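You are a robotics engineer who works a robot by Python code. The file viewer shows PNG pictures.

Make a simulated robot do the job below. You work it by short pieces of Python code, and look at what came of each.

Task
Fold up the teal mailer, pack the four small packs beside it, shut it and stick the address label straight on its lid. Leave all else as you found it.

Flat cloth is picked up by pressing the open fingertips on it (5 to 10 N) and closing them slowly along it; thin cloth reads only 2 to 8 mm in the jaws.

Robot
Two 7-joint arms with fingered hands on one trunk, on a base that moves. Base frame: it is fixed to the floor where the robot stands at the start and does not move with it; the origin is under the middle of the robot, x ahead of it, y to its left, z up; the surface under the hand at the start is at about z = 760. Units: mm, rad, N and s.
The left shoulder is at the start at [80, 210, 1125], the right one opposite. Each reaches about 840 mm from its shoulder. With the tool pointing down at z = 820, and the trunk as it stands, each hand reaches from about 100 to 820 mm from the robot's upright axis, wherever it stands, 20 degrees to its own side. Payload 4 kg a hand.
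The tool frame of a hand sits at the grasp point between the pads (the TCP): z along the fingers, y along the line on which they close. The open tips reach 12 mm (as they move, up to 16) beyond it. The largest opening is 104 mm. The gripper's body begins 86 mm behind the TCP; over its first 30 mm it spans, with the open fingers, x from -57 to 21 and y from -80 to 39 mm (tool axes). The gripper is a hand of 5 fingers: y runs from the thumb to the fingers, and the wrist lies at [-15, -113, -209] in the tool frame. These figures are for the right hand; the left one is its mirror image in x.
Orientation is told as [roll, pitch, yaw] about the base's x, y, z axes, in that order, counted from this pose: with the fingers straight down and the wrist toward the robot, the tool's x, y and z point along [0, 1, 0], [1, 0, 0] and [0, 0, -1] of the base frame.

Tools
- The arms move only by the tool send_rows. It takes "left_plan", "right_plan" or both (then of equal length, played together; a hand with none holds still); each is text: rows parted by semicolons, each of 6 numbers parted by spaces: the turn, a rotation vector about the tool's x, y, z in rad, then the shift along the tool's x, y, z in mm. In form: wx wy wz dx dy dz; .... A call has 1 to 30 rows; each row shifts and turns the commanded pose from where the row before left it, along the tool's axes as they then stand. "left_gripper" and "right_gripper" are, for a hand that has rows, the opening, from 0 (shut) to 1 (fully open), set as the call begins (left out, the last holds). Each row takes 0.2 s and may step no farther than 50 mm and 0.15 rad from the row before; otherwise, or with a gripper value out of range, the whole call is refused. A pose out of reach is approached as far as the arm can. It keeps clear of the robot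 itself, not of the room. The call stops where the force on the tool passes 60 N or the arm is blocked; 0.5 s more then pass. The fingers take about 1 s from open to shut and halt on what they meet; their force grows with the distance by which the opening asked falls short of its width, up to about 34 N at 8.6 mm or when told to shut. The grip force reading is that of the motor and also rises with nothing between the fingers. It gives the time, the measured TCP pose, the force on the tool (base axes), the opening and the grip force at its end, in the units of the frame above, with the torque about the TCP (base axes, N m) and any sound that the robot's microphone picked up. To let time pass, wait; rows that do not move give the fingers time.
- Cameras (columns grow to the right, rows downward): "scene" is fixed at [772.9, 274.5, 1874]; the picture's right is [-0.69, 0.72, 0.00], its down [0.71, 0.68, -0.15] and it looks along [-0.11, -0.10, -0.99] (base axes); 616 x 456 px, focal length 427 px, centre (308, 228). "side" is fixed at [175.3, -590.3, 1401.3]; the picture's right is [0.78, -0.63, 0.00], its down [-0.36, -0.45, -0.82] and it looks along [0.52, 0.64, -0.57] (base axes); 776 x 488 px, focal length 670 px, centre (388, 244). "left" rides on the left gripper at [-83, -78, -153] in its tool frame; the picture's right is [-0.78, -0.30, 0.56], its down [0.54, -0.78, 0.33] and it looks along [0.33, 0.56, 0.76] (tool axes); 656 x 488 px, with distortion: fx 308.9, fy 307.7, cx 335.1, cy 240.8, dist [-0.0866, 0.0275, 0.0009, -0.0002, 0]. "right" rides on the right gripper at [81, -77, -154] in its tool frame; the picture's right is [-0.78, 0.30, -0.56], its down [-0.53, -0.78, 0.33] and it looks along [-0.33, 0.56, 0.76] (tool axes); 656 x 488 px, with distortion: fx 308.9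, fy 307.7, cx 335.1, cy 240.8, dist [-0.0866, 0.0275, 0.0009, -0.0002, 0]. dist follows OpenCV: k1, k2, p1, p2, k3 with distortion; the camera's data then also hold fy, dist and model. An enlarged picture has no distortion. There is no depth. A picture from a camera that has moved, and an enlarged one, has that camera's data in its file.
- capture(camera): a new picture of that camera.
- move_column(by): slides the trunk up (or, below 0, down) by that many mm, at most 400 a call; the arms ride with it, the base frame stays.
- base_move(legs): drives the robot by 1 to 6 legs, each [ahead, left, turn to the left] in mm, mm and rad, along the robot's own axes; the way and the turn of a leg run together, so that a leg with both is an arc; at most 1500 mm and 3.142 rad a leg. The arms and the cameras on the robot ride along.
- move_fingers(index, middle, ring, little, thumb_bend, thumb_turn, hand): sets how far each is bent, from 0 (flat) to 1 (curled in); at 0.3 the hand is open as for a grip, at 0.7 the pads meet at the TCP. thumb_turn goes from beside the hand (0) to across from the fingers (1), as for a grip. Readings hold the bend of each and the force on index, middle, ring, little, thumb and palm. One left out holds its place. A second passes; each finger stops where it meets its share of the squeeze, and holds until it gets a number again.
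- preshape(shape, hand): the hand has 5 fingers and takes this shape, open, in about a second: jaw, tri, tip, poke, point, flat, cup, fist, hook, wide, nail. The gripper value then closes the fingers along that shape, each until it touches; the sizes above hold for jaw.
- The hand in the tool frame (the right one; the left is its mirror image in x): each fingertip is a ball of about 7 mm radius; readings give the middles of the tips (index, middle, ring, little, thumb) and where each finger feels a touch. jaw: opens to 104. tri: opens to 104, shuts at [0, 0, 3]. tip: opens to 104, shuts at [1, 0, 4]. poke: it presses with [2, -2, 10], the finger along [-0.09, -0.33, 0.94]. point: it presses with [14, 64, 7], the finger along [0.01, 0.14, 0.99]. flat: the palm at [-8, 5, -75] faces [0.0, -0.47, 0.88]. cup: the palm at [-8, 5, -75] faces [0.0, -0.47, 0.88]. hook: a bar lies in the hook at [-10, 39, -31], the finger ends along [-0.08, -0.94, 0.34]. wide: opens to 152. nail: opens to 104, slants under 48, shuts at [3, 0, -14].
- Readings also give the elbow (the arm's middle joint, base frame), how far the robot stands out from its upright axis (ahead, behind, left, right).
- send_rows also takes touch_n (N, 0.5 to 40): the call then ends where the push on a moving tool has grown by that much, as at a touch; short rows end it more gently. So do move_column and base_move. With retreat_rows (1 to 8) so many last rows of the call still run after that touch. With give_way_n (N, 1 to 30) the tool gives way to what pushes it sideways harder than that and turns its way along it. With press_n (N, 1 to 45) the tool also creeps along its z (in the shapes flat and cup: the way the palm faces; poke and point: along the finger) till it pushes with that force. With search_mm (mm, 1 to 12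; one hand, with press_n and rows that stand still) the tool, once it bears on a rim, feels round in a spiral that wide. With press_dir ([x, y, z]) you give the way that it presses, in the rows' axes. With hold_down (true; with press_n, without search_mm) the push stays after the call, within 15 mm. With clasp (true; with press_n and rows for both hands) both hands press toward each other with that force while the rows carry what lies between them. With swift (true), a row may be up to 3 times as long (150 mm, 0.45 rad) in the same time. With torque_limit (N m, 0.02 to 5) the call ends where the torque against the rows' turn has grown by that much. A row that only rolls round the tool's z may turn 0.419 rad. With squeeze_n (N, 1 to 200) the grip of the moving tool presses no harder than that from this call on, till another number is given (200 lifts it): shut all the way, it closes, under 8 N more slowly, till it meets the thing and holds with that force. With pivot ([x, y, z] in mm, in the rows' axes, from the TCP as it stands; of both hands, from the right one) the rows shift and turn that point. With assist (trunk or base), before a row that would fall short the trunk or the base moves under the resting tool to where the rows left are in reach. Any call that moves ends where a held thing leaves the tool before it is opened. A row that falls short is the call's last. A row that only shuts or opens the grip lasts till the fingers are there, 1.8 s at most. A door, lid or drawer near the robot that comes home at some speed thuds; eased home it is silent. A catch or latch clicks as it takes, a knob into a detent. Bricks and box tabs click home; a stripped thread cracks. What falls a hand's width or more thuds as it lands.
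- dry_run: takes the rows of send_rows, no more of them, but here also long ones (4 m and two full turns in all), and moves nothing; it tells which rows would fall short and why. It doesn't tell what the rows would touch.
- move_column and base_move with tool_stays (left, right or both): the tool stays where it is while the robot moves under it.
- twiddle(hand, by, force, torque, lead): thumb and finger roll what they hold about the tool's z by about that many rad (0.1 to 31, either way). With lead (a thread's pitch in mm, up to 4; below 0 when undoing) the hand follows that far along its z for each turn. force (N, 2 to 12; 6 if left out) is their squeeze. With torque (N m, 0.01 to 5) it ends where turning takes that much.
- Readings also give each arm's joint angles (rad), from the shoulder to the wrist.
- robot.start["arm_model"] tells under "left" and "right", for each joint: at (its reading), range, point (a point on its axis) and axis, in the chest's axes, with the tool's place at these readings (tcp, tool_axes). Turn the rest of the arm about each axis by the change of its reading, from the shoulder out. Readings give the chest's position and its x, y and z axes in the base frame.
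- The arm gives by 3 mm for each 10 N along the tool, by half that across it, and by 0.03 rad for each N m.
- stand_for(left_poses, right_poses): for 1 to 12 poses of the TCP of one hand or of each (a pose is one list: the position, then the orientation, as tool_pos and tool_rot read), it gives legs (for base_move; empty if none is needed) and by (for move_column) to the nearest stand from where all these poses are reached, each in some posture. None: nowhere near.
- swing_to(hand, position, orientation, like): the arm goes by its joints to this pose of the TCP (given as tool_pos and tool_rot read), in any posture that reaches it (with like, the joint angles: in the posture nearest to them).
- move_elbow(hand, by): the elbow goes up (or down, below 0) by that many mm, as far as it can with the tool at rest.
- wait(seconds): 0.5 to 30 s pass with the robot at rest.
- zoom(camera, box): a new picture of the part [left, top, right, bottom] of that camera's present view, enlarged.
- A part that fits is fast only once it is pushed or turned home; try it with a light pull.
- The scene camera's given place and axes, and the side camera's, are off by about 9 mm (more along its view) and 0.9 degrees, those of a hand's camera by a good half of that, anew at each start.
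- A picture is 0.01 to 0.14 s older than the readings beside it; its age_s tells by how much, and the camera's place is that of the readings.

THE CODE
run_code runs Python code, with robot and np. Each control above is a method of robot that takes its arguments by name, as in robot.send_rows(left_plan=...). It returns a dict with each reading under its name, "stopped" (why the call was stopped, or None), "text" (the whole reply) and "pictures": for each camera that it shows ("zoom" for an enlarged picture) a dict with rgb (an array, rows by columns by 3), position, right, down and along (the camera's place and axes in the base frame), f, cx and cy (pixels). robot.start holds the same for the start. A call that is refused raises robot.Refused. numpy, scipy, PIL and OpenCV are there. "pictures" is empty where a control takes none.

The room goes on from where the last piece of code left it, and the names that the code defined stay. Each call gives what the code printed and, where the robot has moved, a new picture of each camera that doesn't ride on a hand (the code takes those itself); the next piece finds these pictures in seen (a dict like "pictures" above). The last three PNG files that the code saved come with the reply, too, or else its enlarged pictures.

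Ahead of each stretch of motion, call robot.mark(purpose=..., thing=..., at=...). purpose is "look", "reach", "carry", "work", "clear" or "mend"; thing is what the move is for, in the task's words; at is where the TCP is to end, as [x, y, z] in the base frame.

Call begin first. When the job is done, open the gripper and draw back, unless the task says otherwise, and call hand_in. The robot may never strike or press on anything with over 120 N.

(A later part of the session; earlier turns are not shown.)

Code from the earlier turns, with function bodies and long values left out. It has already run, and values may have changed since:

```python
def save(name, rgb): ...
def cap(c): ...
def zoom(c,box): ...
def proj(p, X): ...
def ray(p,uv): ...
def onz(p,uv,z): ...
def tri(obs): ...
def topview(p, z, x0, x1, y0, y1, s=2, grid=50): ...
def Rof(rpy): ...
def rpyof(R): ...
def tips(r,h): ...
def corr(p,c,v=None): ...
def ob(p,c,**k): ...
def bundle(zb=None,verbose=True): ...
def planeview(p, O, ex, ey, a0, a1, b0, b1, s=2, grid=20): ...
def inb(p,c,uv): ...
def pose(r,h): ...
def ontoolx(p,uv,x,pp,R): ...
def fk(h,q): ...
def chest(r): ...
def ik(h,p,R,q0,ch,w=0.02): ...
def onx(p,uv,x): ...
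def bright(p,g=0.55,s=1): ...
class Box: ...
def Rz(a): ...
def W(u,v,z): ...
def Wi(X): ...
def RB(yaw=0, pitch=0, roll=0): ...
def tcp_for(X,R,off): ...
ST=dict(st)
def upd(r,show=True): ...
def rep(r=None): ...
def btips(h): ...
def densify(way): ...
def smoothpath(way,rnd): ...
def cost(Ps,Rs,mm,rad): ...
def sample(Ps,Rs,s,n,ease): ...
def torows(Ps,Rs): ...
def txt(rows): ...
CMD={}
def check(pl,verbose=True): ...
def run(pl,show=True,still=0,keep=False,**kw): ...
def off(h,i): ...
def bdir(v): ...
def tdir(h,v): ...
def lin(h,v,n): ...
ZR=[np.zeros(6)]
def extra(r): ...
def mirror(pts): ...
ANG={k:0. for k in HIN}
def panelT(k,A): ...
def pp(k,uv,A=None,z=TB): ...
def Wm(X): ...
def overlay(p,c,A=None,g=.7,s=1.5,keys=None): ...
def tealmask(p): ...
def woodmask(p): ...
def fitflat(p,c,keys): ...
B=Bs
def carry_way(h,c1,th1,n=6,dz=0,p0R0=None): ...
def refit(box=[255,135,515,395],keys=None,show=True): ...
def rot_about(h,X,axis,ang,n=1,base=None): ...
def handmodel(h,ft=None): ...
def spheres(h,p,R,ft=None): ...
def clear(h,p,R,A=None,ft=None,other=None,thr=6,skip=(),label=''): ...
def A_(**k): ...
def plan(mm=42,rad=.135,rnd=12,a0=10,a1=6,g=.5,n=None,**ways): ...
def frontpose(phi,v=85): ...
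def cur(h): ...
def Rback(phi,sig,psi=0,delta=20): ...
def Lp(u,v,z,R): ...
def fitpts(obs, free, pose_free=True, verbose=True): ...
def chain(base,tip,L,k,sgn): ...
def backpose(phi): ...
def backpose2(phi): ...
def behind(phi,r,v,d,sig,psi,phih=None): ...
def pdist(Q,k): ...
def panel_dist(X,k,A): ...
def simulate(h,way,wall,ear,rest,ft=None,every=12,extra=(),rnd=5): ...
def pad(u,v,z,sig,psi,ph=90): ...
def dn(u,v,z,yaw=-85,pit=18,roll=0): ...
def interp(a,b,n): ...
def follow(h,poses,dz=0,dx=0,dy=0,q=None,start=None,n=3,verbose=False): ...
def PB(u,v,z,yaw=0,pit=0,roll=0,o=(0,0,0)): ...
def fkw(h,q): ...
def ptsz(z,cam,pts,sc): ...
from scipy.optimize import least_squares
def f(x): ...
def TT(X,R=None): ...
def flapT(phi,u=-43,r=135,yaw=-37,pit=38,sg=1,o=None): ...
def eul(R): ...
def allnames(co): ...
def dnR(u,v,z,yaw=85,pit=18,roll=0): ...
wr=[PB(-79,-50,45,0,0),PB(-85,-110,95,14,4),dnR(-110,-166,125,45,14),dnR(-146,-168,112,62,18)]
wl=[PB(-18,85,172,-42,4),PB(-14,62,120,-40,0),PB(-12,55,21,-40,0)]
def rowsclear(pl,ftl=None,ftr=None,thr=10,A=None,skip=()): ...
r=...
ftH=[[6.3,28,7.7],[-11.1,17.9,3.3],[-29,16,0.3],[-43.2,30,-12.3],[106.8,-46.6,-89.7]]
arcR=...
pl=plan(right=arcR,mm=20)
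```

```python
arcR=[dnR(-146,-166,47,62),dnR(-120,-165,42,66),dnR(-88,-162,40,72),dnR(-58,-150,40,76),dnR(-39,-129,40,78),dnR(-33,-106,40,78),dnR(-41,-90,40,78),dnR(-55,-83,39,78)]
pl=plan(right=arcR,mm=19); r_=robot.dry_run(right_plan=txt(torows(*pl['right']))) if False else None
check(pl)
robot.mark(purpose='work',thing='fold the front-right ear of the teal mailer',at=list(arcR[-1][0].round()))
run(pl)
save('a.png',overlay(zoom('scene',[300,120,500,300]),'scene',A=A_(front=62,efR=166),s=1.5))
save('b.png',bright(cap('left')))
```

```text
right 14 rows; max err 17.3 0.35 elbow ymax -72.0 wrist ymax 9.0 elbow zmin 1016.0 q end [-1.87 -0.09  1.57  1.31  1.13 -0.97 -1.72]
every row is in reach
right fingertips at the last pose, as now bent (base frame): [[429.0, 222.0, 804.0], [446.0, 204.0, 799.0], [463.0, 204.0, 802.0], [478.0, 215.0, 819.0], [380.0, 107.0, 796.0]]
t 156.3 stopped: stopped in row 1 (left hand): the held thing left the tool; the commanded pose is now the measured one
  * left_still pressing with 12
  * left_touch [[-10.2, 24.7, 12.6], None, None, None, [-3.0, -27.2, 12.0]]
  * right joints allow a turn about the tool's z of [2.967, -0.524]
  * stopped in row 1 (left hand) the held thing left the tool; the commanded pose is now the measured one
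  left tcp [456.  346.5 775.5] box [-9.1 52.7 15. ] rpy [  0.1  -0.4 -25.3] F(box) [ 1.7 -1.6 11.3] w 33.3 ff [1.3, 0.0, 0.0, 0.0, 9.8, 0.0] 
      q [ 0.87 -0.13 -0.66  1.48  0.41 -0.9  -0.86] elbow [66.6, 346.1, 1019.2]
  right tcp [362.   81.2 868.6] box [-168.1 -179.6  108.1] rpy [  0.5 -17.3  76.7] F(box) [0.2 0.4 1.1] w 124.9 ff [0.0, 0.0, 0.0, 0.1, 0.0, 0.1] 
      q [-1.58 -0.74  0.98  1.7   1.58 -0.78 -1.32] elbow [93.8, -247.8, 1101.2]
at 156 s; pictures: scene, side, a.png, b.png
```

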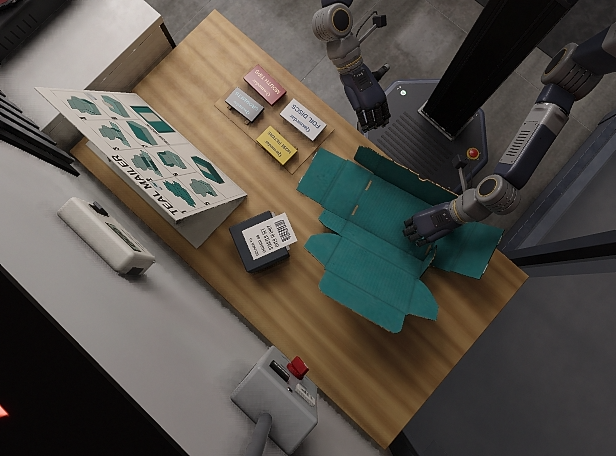

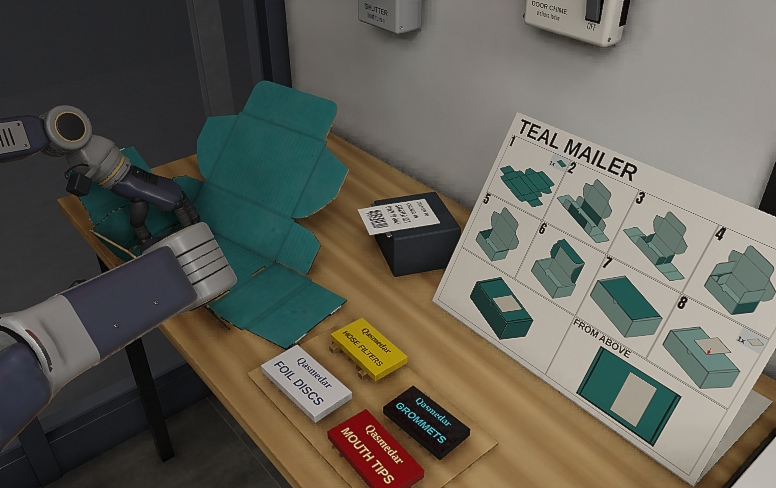

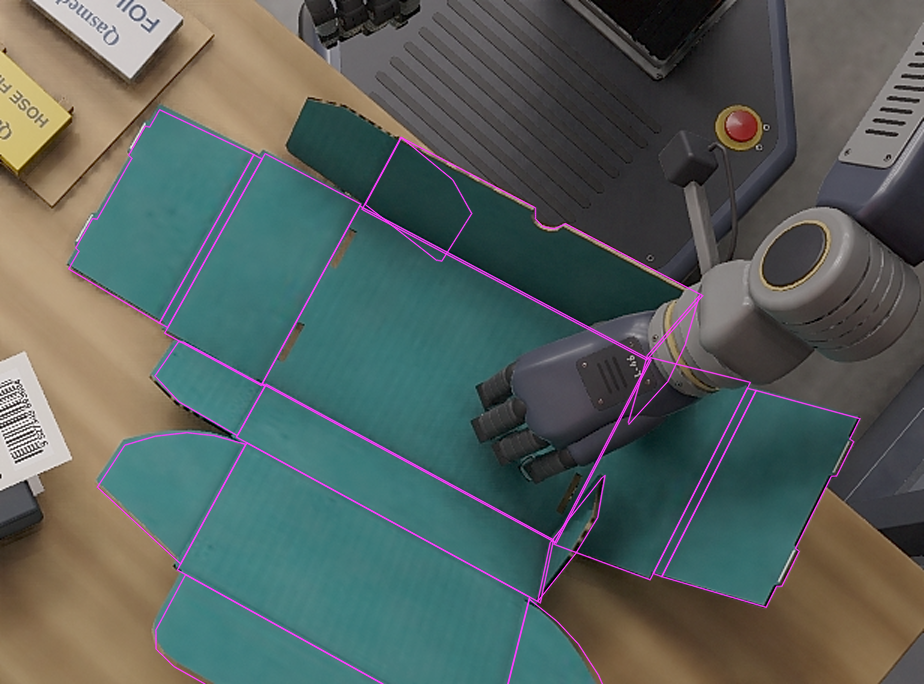

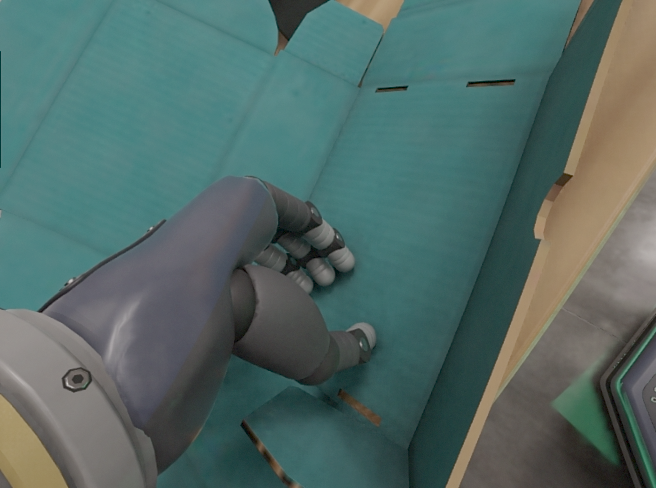

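```python
ANG['front']=63
print(CMD.keys(), Wi(cur('right')[0]))
pl=plan(right=arcR,mm=19); check(pl)
p,R=arcR[-1]; print(p+R@np.array(ST['right_fingertips'][1]))
```

```text
dict_keys([]) [-168.09 -179.61  108.15]
right 14 rows; max err 17.1 0.34 elbow ymax -72.0 wrist ymax 9.0 elbow zmin 1016.0 q end [-1.87 -0.09  1.57  1.31  1.14 -0.98 -1.72]
every row is in reach
right fingertips at the last pose, as now bent (base frame): [[429.0, 218.0, 804.0], [446.0, 204.0, 799.0], [463.0, 204.0, 802.0], [478.0, 212.0, 818.0], [349.0, 104.0, 826.0]]
[445.62 203.17 798.69]
at 156 s; pictures: scene, side
```

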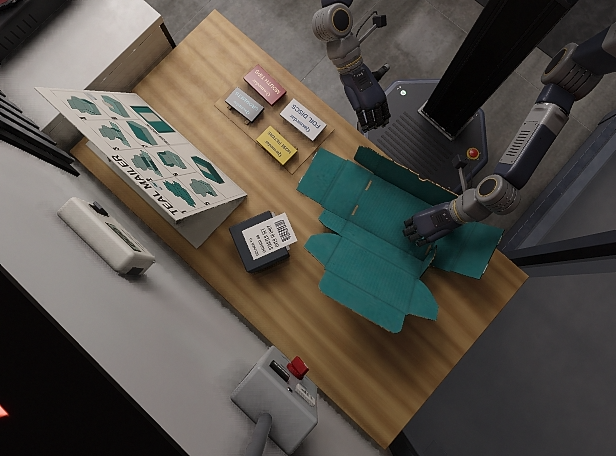

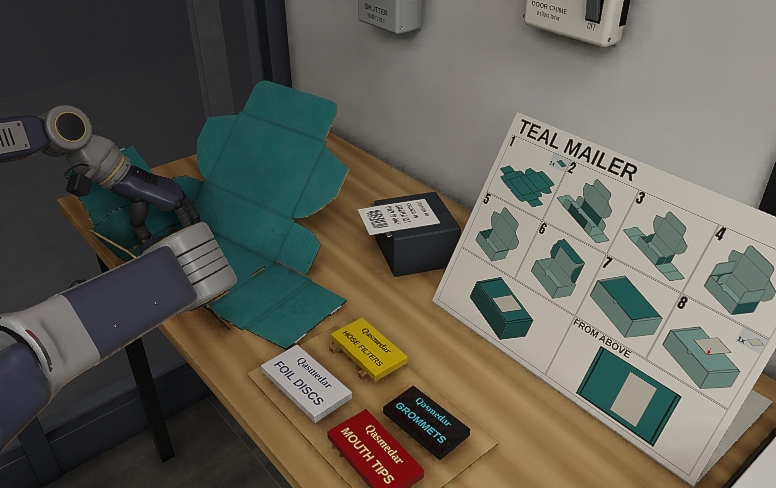

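```python
arcR=[dnR(-157,-164,70,62),dnR(-153,-163,33,63),dnR(-122,-163,30,66),dnR(-88,-161,33,72),dnR(-58,-150,38,76),dnR(-40,-129,40,78),dnR(-34,-106,40,78),dnR(-42,-90,40,78),dnR(-56,-83,39,78)]
pl=plan(right=arcR,mm=20); 
t_=robot.dry_run(right_plan=txt(torows(*pl['right'])))['text']; print(t_[:60])
if t_.startswith('every row'):
    run(pl)
save('a.png',overlay(zoom('scene',[300,120,500,300]),'scene',A=A_(front=60,efR=166),s=1.5))
save('b.png',bright(cap('left')))
```

```text
every row is in reach
right fingertips at the last pose, as 
t 161.2 stopped: None
  * left_still pressing with 12
  * left_touch [[-9.2, 22.1, 12.2], [7.3, 21.3, 12.2], None, None, [-7.9, -22.8, 11.9]]
  * right_touch [[8.7, 51.7, -8.8], None, None, None, None]
  * right joints allow a turn about the tool's z of [1.047, -1.571]
  left tcp [456.3 350.4 774.2] box [-7.8 56.4 13.8] rpy [  0.2  -0.2 -25.4] F(box) [1.2 1.4 9.8] w 30.2 ff [7.8, 0.6, 0.0, 0.1, 1.0, 0.0] 
      q [ 0.87 -0.12 -0.65  1.48  0.4  -0.9  -0.86] elbow [66.6, 346.1, 1019.2]
  right tcp [435.7 184.8 796. ] box [-70.3 -98.4  35.5] rpy [ -0.1 -18.1  93.1] F(box) [-0.5 -3.9 -1.7] w 144.2 ff [4.4, 0.0, 0.0, 0.0, 0.1, 0.0] 
      q [-0.61  0.31  0.69  1.05  0.77 -1.45 -1.83] elbow [163.0, 15.0, 1023.8]
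at 161 s; pictures: scene, side, a.png, b.png
```

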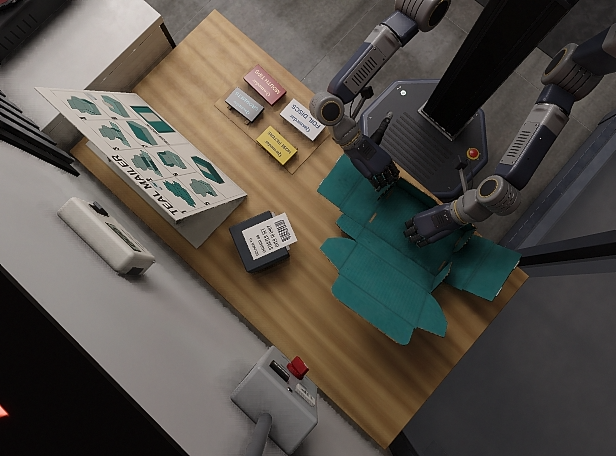

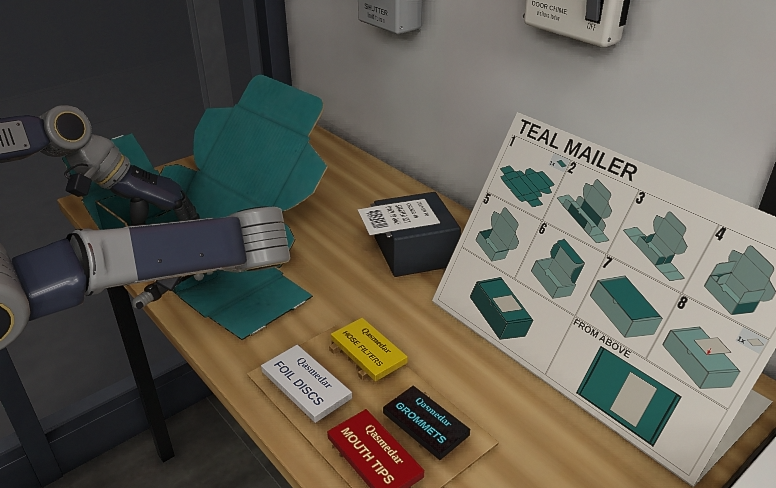

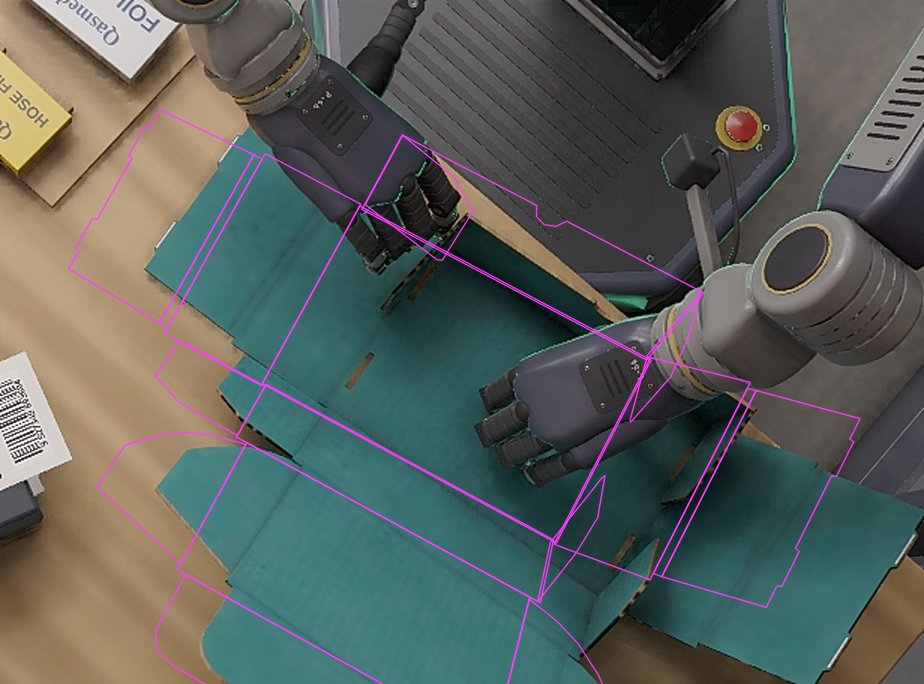

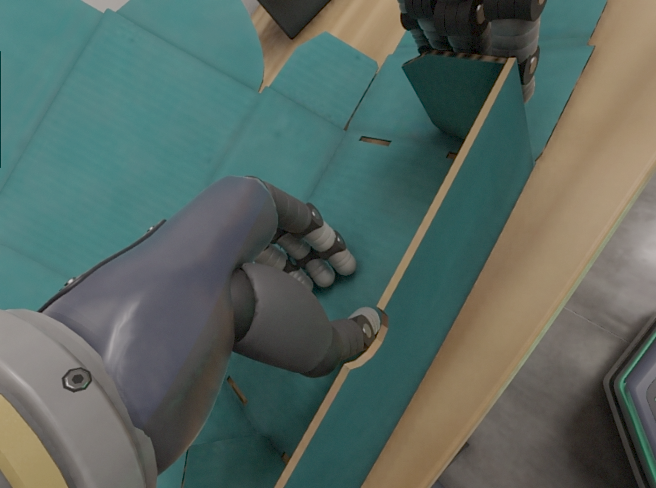

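```python
zs=zoom('scene',[300,130,540,350]); save('a.png',bright(zs,s=1.8) if 's' in bright.__code__.co_varnames else zs['rgb'])
save('b.png',bright(zoom('left',[360,0,580,200])))
save('c.png',bright(cap('right')))
print(ST['right_fingertips'],ST['right_bend'])
```

```text
[[9.7, 40.0, 3.5], [-11.0, 18.0, 4.0], [-27.6, 17.0, 0.8], [-41.9, 29.2, -11.7], [108.6, -44.3, -89.0]] [0.45, 0.62, 0.63, 0.54, 0.06, 0.0]
at 161 s; pictures: a.png, b.png, c.png
```

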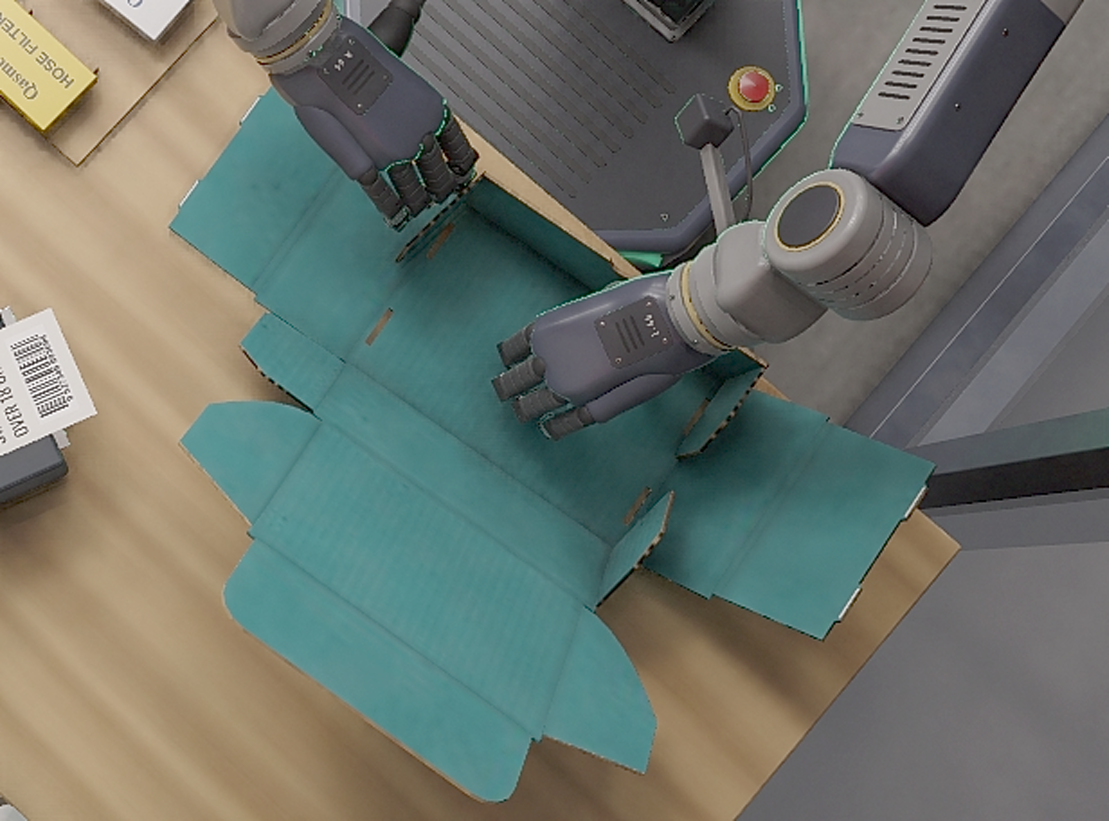

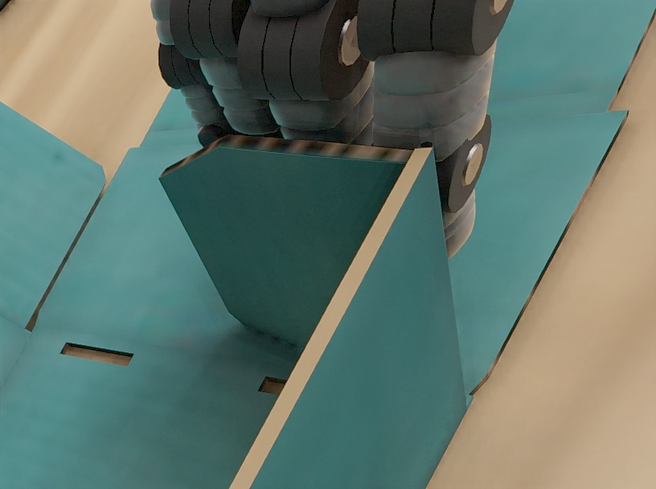

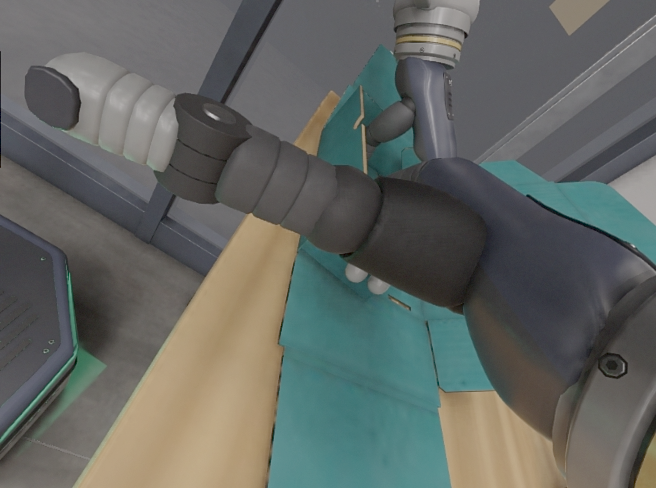

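```python
def fitpose(z,cam,pix,mod_,sc_,zz=763.1,apply=True):
    c_=corr(z,cam); M_=np.array([onz(c_,((x+.5)/sc_-.5,(y+.5)/sc_-.5),zz)[:2] for x,y in pix]); mod_=np.array(mod_,float)
    def ff_(x):
        c,s=np.cos(x[2]),np.sin(x[2]); return (mod_@np.array([[c,s],[-s,c]])+x[:2]-M_).ravel()
    s_=least_squares(ff_,[B.c[0],B.c[1],B.th]); print('pose',s_.x[:2].round(1),round(np.degrees(s_.x[2]),2),s_.fun.round(1))
    if apply: B.c=np.array([s_.x[0],s_.x[1],760.45]); B.th=s_.x[2]
fitpose(zs,'scene',[(170,226),(379,327),(441,240),(638,506),(346,362)],[(65.4,-268),(37.5,-106.6),(-37.5,-106.6),(37.5,106.6),(71.5,-112.5)],1.8)
ANG.update(front=80,efR=90)
save('a.png',overlay(zs,'scene',s=1.8))
print(btips('right'),btips('left'))
save('b.png',overlay(cap('left'),'left',s=1.5))
```

```text
pose [471.  350.7] 8.09 [ 0.6  0.  -0.9  0.6  0.6  0.7  0.2 -0.7 -0.5 -0.6]
[[ -64.5 -119.5   44.6]
 [ -45.7 -142.    37.4]
 [ -29.3 -145.4   40.1]
 [ -14.5 -139.    55.8]
 [-172.7 -219.3  106.2]] [[ -0.9 -15.8  10.5]
 [ 10.8  -1.5   9.4]
 [ 19.8  11.8  14.2]
 [ 29.3  24.4  25.5]
 [-33.3   9.2  11.8]]
at 161 s; pictures: a.png, b.png
```

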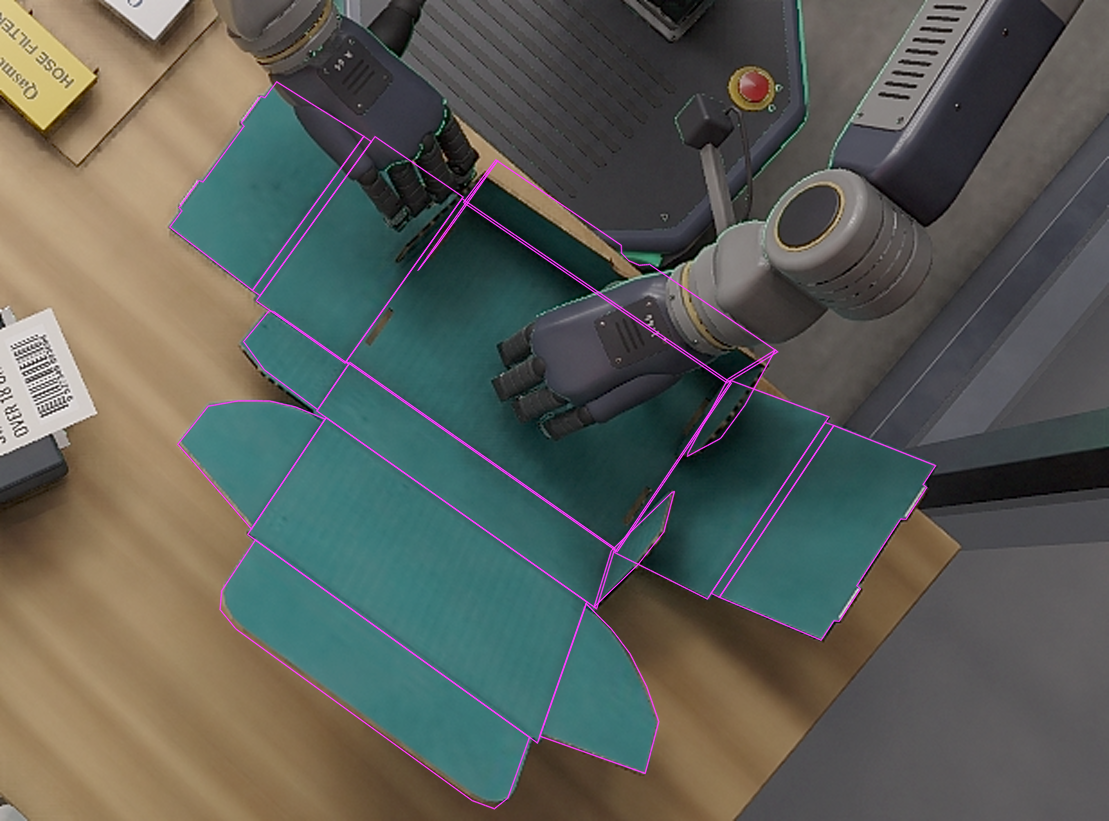

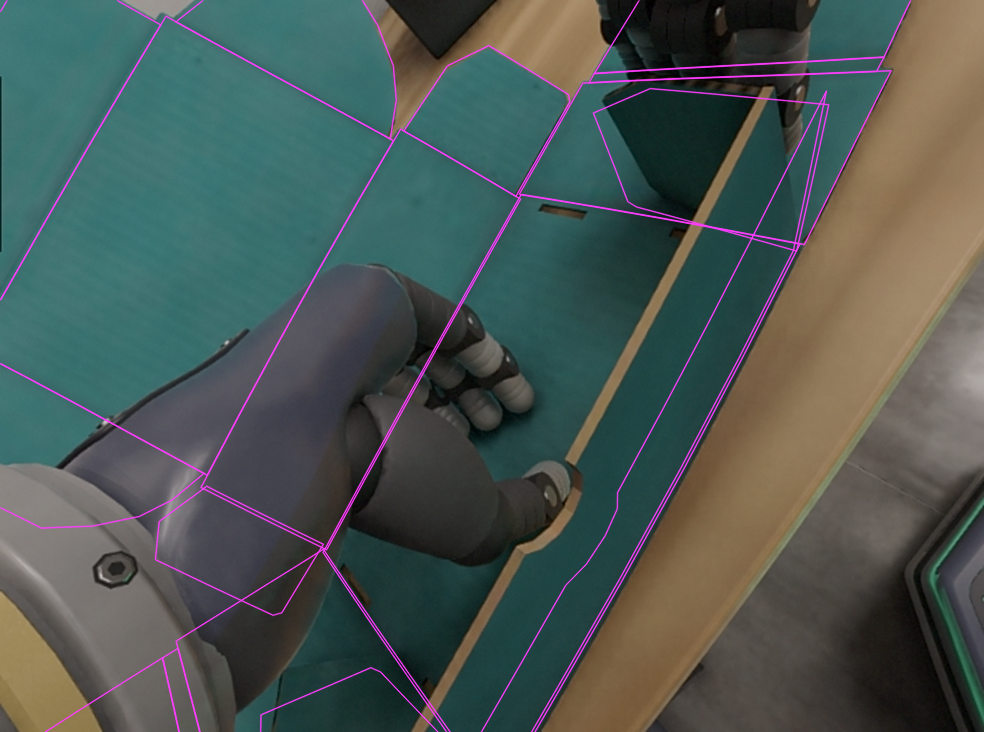

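```python
ANG.update(front=91,efR=80)
ftH2=[[7,34,5.5],[-11.1,17.9,3.3],[-28,17,0.5],[-42,29,-12],[108,-45,-89]]
arcR=[dnR(-40,-147,39,85),dnR(-26,-144,40,85),dnR(-19,-128,40,85),dnR(-20,-108,40,85),dnR(-30,-93,40,85),dnR(-44,-86,39,85),dnR(-54,-84,39,85)]
simulate('right',arcR,'front','efR',64,ft=ftH2,every=4)
pl=plan(right=arcR,mm=14); check(pl)
```

```text
[ -58. -159.   36.] wall 63 ear 39 | hands 95 (ringf-index) {'index_tip/efR': 2, 'middle_tip/efR': 1}
[ -50. -163.   37.] wall 63 ear 39 | hands 96 (ringf-index) {}
[ -40. -159.   38.] wall 63 ear 39 | hands 91 (ringf-index) {}
[ -35. -149.   38.] wall 63 ear 39 | hands 80 (middle-index) {}
[ -33. -138.   38.] wall 63 ear 39 | hands 69 (middle-index) {}
[ -34. -127.   38.] wall 63 ear 39 | hands 59 (ringf-index) {}
[ -39. -117.   38.] wall 63 ear 39 | hands 50 (ringf-index) {}
[ -46. -109.   38.] wall 63 ear 39 | hands 44 (ringf-index) {}
[ -57. -104.   37.] wall 63 ear 39 | hands 42 (little-index) {}
[ -67. -101.   37.] wall 63 ear 39 | hands 44 (little-index) {}
[ -67. -101.   37.] wall 63 ear 39 | hands 44 (little-index) {}
right 8 rows; max err 0.0 0.0 elbow ymax 28.0 wrist ymax 70.0 elbow zmin 1023.0 q end [-0.74  0.29  0.61  1.06  0.83 -1.3  -1.72]
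every row is in reach
right fingertips at the last pose, as now bent (base frame): [[408.0, 279.0, 806.0], [428.0, 260.0, 800.0], [445.0, 260.0, 803.0], [459.0, 268.0, 819.0], [314.0, 168.0, 869.0]]
at 161 s; pictures: scene, side
```

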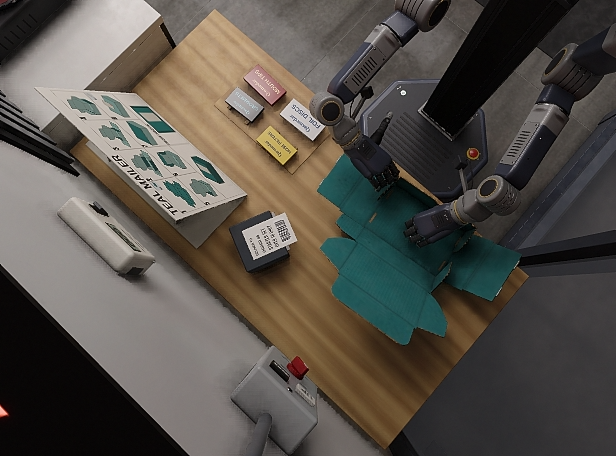

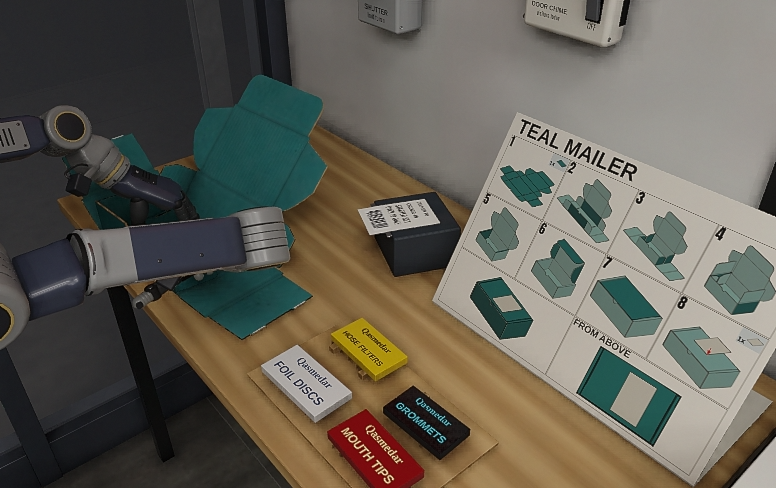

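```python
arcR=[dnR(-40,-146,39,85),dnR(-28,-144,40,85),dnR(-24,-128,40,85),dnR(-25,-108,40,85),dnR(-33,-94,40,85)]
pl=plan(right=arcR,mm=10,rnd=6)
robot.mark(purpose='mend',thing='fold the front-right ear of the teal mailer',at=list(dnR(-54,-84,39,85)[0].round()))
run(pl,touch_n=4)
save('a.png',overlay(cap('left'),'left',A=A_(front=65,efR=130),s=1.3))
save('b.png',overlay(zoom('scene',[300,130,540,350]),'scene',A=A_(front=65,efR=130),s=1.5))
```

```text
t 164.6 stopped: None
  * left_still pressing with 12
  * left_touch [None, None, None, None, [-3.6, -27.5, 12.3]]
  * right_touch [[9.0, 40.6, 12.0], None, None, None, None]
  * right joints allow a turn about the tool's z of [1.047, -1.745]
  left tcp [455.2 349.4 774.9] box [-15.8   0.9  14.4] rpy [  0.1  -0.1 -25.2] F(box) [ 1.8 -1.3 11.6] w 32.9 ff [0.1, 0.0, 0.0, 0.1, 12.2, 0.0] 
      q [ 0.87 -0.12 -0.65  1.49  0.4  -0.9  -0.85] elbow [66.6, 346.1, 1019.2]
  right tcp [439.1 234.2 799.9] box [ -47.9 -110.9   39.4] rpy [ -0.1 -18.1  93. ] F(box) [ 1.2 -0.3 -0.5] w 145.8 ff [0.6, 0.1, 0.0, 0.0, 0.0, 0.1] 
      q [-0.72  0.36  0.7   1.    0.75 -1.35 -1.77] elbow [169.5, 33.5, 1029.9]
at 165 s; pictures: scene, side, a.png, b.png
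```

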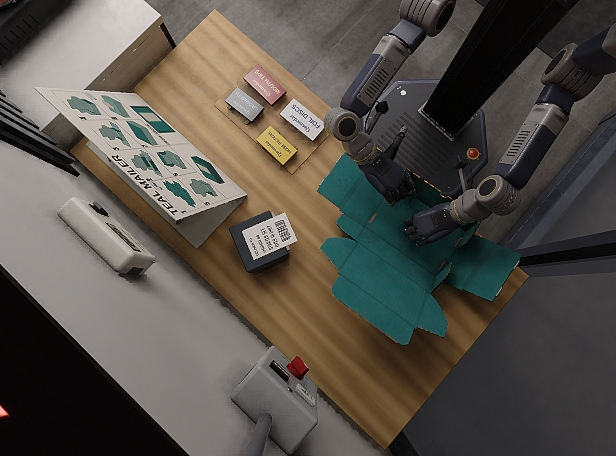

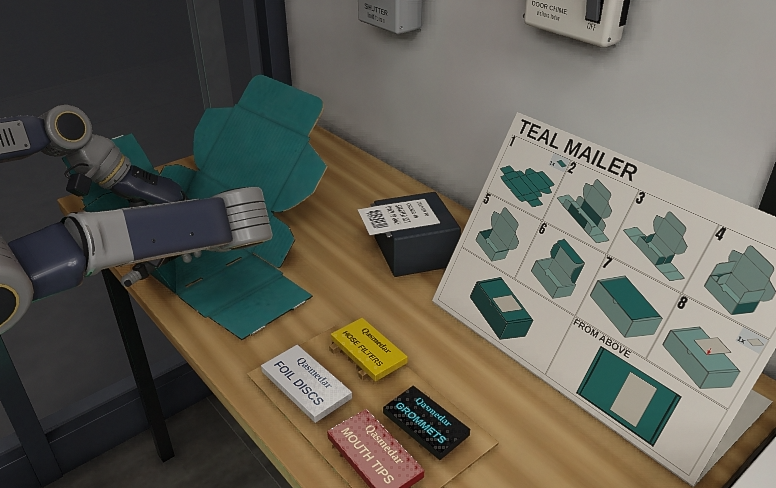

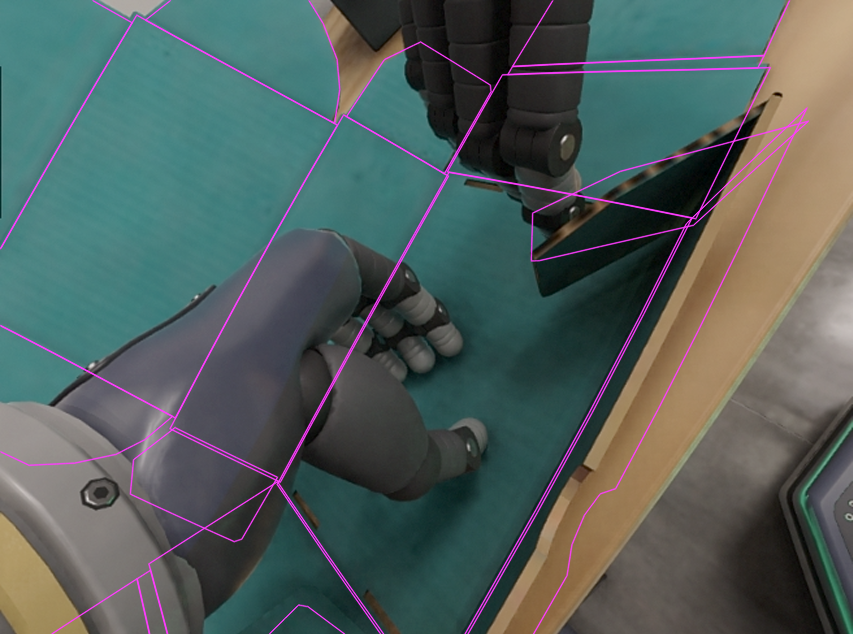

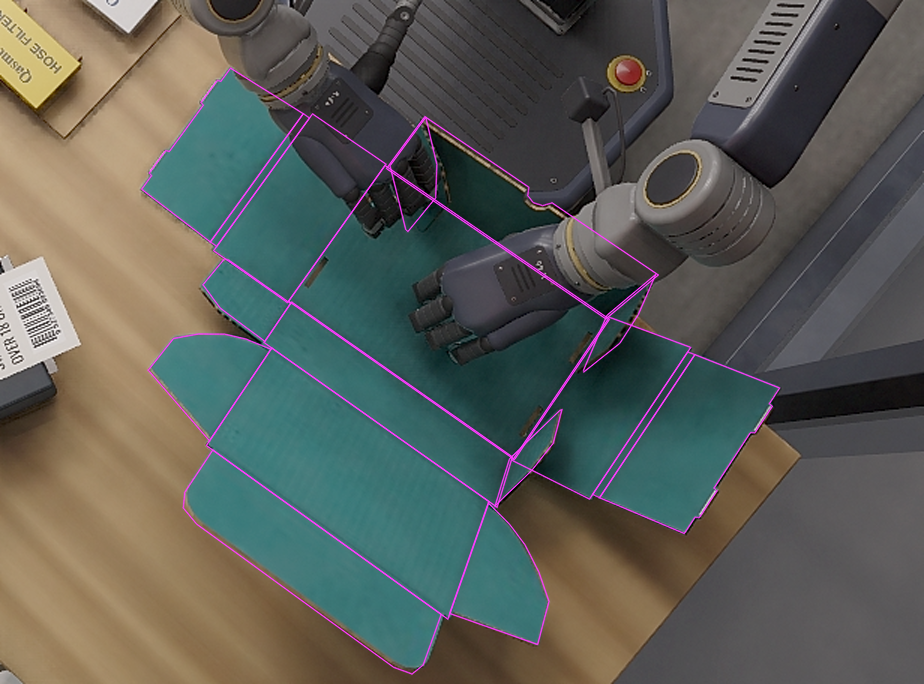

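```python
pl=plan(right=[dnR(-45,-91,39,85),dnR(-57,-91,38,85)],mm=9,rnd=4)
run(pl,touch_n=4)
save('a.png',overlay(cap('left'),'left',A=A_(front=62,efR=168),s=1.3))
save('b.png',overlay(zoom('scene',[340,150,460,250]),'scene',A=A_(front=62,efR=168),s=1.5))
```

```text
t 165.8 stopped: None
  * left_still pressing with 12
  * left_touch [None, None, None, None, [-3.5, -27.1, 11.7]]
  * right_touch [[6.8, 45.2, 12.0], None, None, None, None]
  * right joints allow a turn about the tool's z of [0.873, -1.745]
  left tcp [455.1 349.9 775. ] box [-15.8   1.4  14.5] rpy [  0.2   0.  -25.3] F(box) [ 1.2 -0.7 11.3] w 31.9 ff [0.0, 0.1, 0.0, 0.0, 12.0, 0.1] 
      q [ 0.87 -0.12 -0.65  1.49  0.4  -0.9  -0.85] elbow [66.6, 346.1, 1019.2]
  right tcp [417.  236.5 796.8] box [ -69.5 -105.5   36.3] rpy [  0.5 -17.8  92.8] F(box) [-0.6 -0.8  0.4] w 148.5 ff [0.8, 0.0, 0.1, 0.0, 0.1, 0.1] 
      q [-0.79  0.29  0.7   1.07  0.8  -1.33 -1.73] elbow [149.0, 20.8, 1024.5]
at 166 s; pictures: scene, side, a.png, b.png
```

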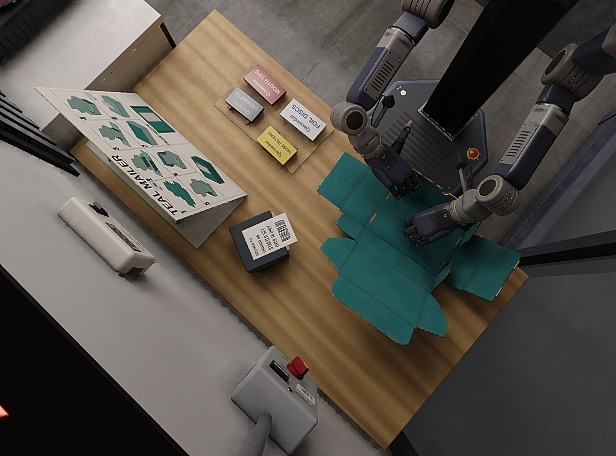

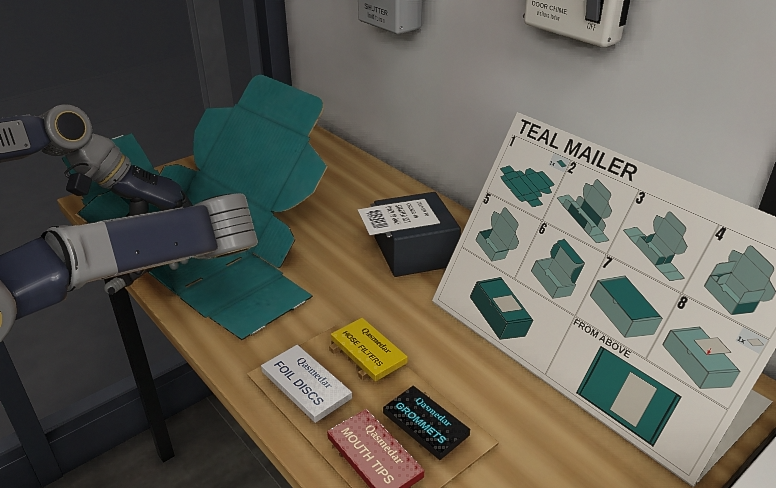

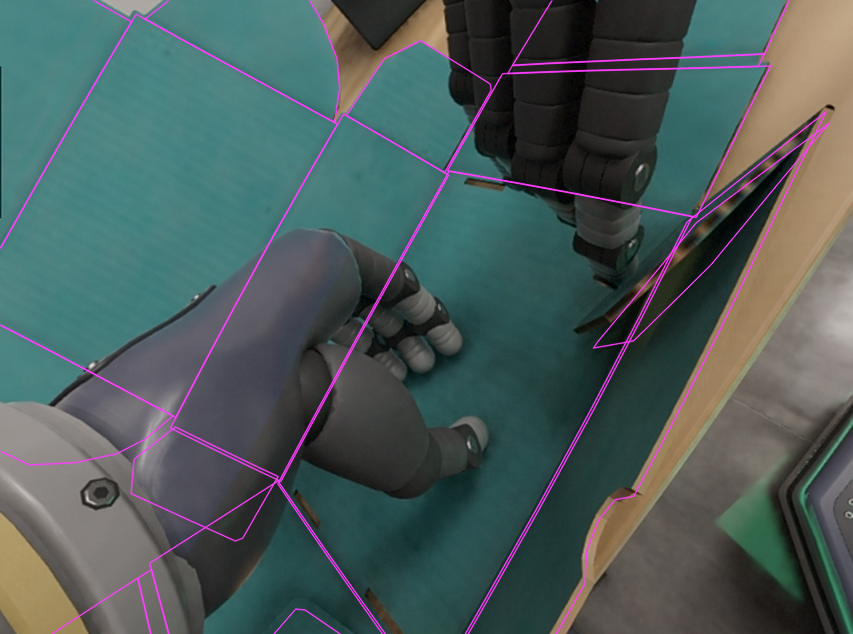

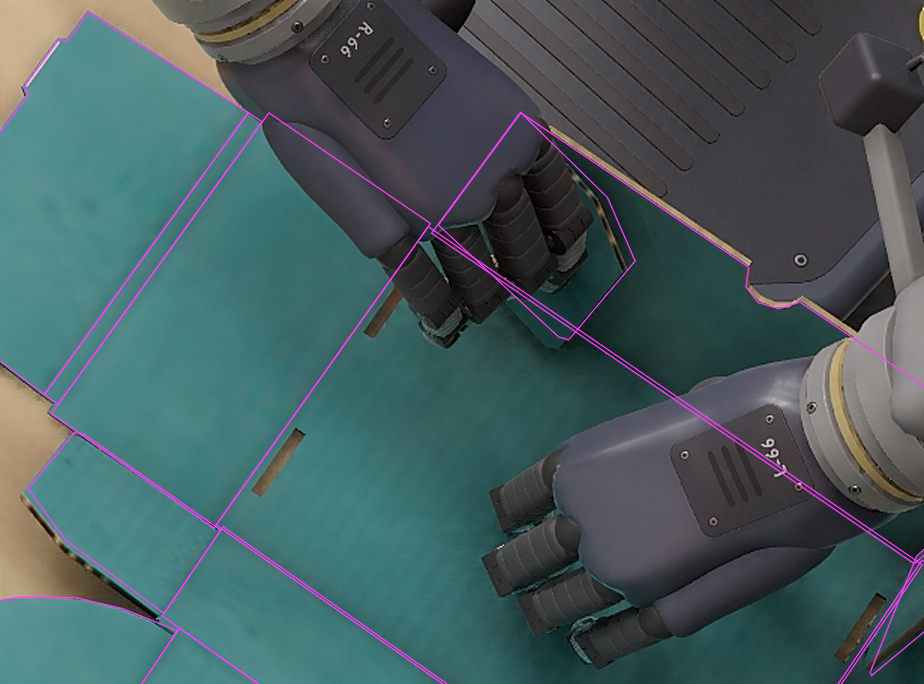

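```python
ftS=[[6,53,4],[-11,53,4.5],[-28,54,0.5],[-43,52,-18],[108,-45,-89]]
oS=np.array(ftS[1],float)
def bk(u,v,z,pit=0,roll=60,yaw=0): return PB(u,v,z,yaw,pit,roll,oS)
def onwall(phi,r,n): 
    a=np.radians(phi); return 71.5+r*np.cos(a)-n*np.sin(a), 1.35+r*np.sin(a)+n*np.cos(a)
wA=[dnR(-64,-91,37,85),dnR(-40,-100,42,85),dnR(-24,-125,55,80),dnR(0,-185,75,55,5,15)]
u0,z0=onwall(48,48,-16); print(u0,z0)
wB=[bk(95,-225,60,-22,48,12),bk(u0+2,-200,z0+4,-35,58),bk(u0,-160,z0,-35,58)]
ANG.update(front=66,efR=86)
for p,R in wA[2:]+wB: clear('right',p,R,ft=ftS,other=cur('left'),thr=14,label=str(Wi(p).round()))
wC=[bk(onwall(62,47,-4)[0],-160,onwall(62,47,-4)[1],-24,59),bk(onwall(78,47,4)[0],-160,onwall(78,47,4)[1],-10,60),bk(56,-155,47,0),bk(43,-138,47,0),bk(42,-118,47,0),bk(50,-92,45,-5),bk(63,-75,42,-10),bk(73,-66,40,-14)]
for (p,R),(a,e) in zip(wC,[(62,8),(78,18),(85,35),(80,62),(70,90),(60,125),(52,155),(48,168)]):
    clear('right',p,R,ft=ftS,A=A_(back=a,ebR=e),other=cur('left'),thr=12,label='%d %d'%(a,e))
pl=plan(right=wA+wB,mm=30,rnd=5); check(pl)
print(follow('right',wA+wB+wC)[0])
```

```text
115.5085863128635 26.314861921173197
[ -39. -141.   53.] hands 52 (ringf_tip-index) {'index/efR': 7}
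[ -19. -194.   80.] hands 105 (index_tip-index) {}
[  50. -230.   90.] hands 188 (index_tip-index) {}
[  81. -198.   70.] hands 182 (index_tip-index) {'index_tip/ebR': 13, 'ringf_tip/table': 12, 'little/table': 14, 'little_tip/table': 11}
[  79. -158.   66.] hands 149 (index_tip-index) {'index/ebR': 2, 'index_tip/ebR': 6, 'middle/ebR': 7, 'middle_tip/ebR': 7, 'ringf/ebR': 10, 'ringf_tip/ebR': 10, 'ringf/table': 10, 'ringf_tip/table': 8, 'little/table': 10, 'little_tip/table': 7}
62 8 hands 136 (index_tip-index) {'index/ebR': -1, 'index_tip/ebR': 0, 'middle/ebR': 4, 'middle_tip/ebR': 2, 'ringf/ebR': 7, 'ringf_tip/ebR': 6}
78 18 hands 124 (index_tip-index) {'index/ebR': 1, 'index_tip/ebR': 0, 'middle/ebR': 6, 'middle_tip/ebR': 3, 'ringf/ebR': 11, 'ringf_tip/ebR': 8}
85 35 hands 110 (index_tip-index) {'index/ebR': -2, 'index_tip/ebR': -4, 'middle/ebR': 5, 'middle_tip/ebR': 1, 'ringf_tip/ebR': 10}
80 62 hands 90 (index_tip-index) {'index/ebR': -5, 'index_tip/ebR': -8, 'middle/ebR': 4, 'middle_tip/ebR': -1, 'ringf_tip/ebR': 11}
70 90 hands 71 (index_tip-index) {'index/ebR': -3, 'index_tip/ebR': -9, 'middle/ebR': 5, 'middle_tip/ebR': -1, 'ringf_tip/ebR': 11}
60 125 hands 52 (index_tip-index) {'index/ebR': 2, 'index_tip/ebR': -3, 'middle/ebR': 4, 'middle_tip/ebR': 0, 'ringf/ebR': 11, 'ringf_tip/ebR': 6}
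52 155 hands 48 (index_tip-middle) {'index_tip/ebR': 8, 'middle/ebR': 8, 'middle_tip/ebR': 5, 'ringf/ebR': 7, 'ringf_tip/ebR': 4}
48 168 hands 49 (index_tip-middle) {'ringf/back': 8, 'ringf_tip/back': 9, 'little/back': 11, 'little_tip/back': 9, 'index_tip/ebR': 12, 'middle/ebR': 7, 'middle_tip/ebR': 6, 'ringf/ebR': 3, 'ringf_tip/ebR': 2, 'little/ebR': 10, 'little_tip/ebR': 7}
right 21 rows; max err 0.0 0.0 elbow ymax 47.0 wrist ymax 66.0 elbow zmin 1023.0 q end [-0.38  0.75  0.91  0.52  0.25 -1.17  0.04]
every row is in reach
right fingertips at the last pose, as now bent (base frame): [[605.0, 214.0, 805.0], [580.0, 202.0, 808.0], [574.0, 190.0, 797.0], [584.0, 173.0, 786.0], [616.0, 191.0, 966.0]]
[(0, 64, 6, np.float64(0.69)), (0, 60, 6, np.float64(0.65)), (0, 48, 6, np.float64(0.64)), (0, 25, 6, np.float64(0.58)), (0, 36, 6, np.float64(0.6)), (0, 32, 4, np.float64(0.47)), (0, 46, 4, np.float64(0.48)), (0, 55, 4, np.float64(0.8)), (0, 53, 6, np.float64(0.93)), (0, 36, 1, np.float64(0.93)), (0, 15, 1, np.float64(0.8)), (0, 31, 1, np.float64(0.75)), (0, 59, 1, np.float64(0.79)), (0, 80, 1, np.float64(0.87)), (0, 91, 4, np.float64(0.89))]
at 166 s; pictures: scene, side
```

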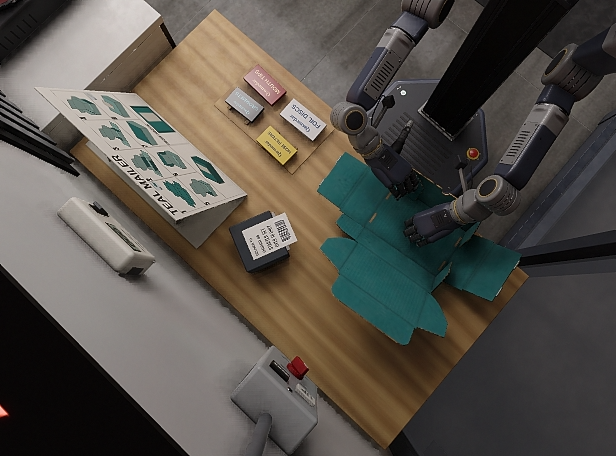

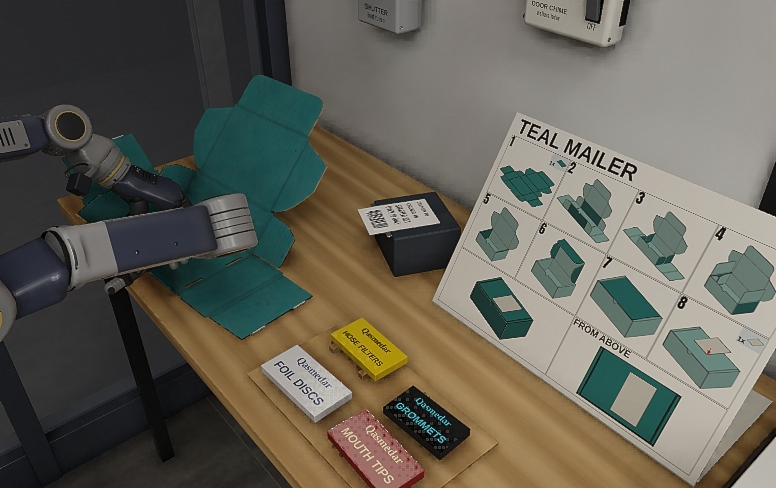

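```python
robot.mark(purpose='work',thing='fold the front-right ear of the teal mailer',at=list(wA[0][0].round()))
run(plan(right=wA[:1],mm=6,a0=4,a1=3),show=False)
robot.mark(purpose='reach',thing='back-right ear of the teal mailer',at=list(wB[-1][0].round()))
run(plan(right=wA[1:]+wB[:1],mm=32),show=False)
upd(robot.move_fingers(index=0.35,middle=0.35,ring=0.35,little=0.33,hand='right'))
print(ST['right_fingertips'])
zs=zoom('scene',[300,130,540,350])
save('a.png',overlay(zs,'scene',s=1.8))
save('b.png',overlay(cap('left'),'left',s=1.3))
```

```text
t 171.3 stopped: None
  * left_mean force [-0.18, 0.31, 12.88]
  * left_still pressing with 12
  * left_touch [[-10.9, 23.6, 12.0], None, None, None, [-3.0, -26.4, 12.2]]
  * right_mean force [0.13, -0.18, -0.12]
  left tcp [454.6 348.3 775.5] box [-16.5  -0.1  15. ] rpy [  0.1  -0.1 -25.3] F(box) [-0.8  0.2 12.7] w 30.7 ff [2.0, 0.1, 0.0, 0.0, 10.8, 0.0] 
      q [ 0.87 -0.13 -0.65  1.49  0.4  -0.9  -0.86] elbow [66.7, 348.8, 1019.4]
  right tcp [554.4 127.7 852.7] box [  51.2 -232.6   92.2] rpy [47.9 21.6 20.2] F(box) [-0.3  0.1 -0.8] w 153.5 ff [0.0, 0.1, 0.0, 0.0, 0.0, 0.0] 
      q [-0.36  0.69  0.9   0.79  0.24 -1.42 -0.35] elbow [271.6, 38.7, 1077.5]
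[[6.3, 52.7, 4.3], [-10.6, 50.5, 4.1], [-28.0, 51.8, 0.9], [-44.8, 52.9, -17.1], [107.0, -45.1, -88.7]]
at 171 s; pictures: scene, side, a.png, b.png
```

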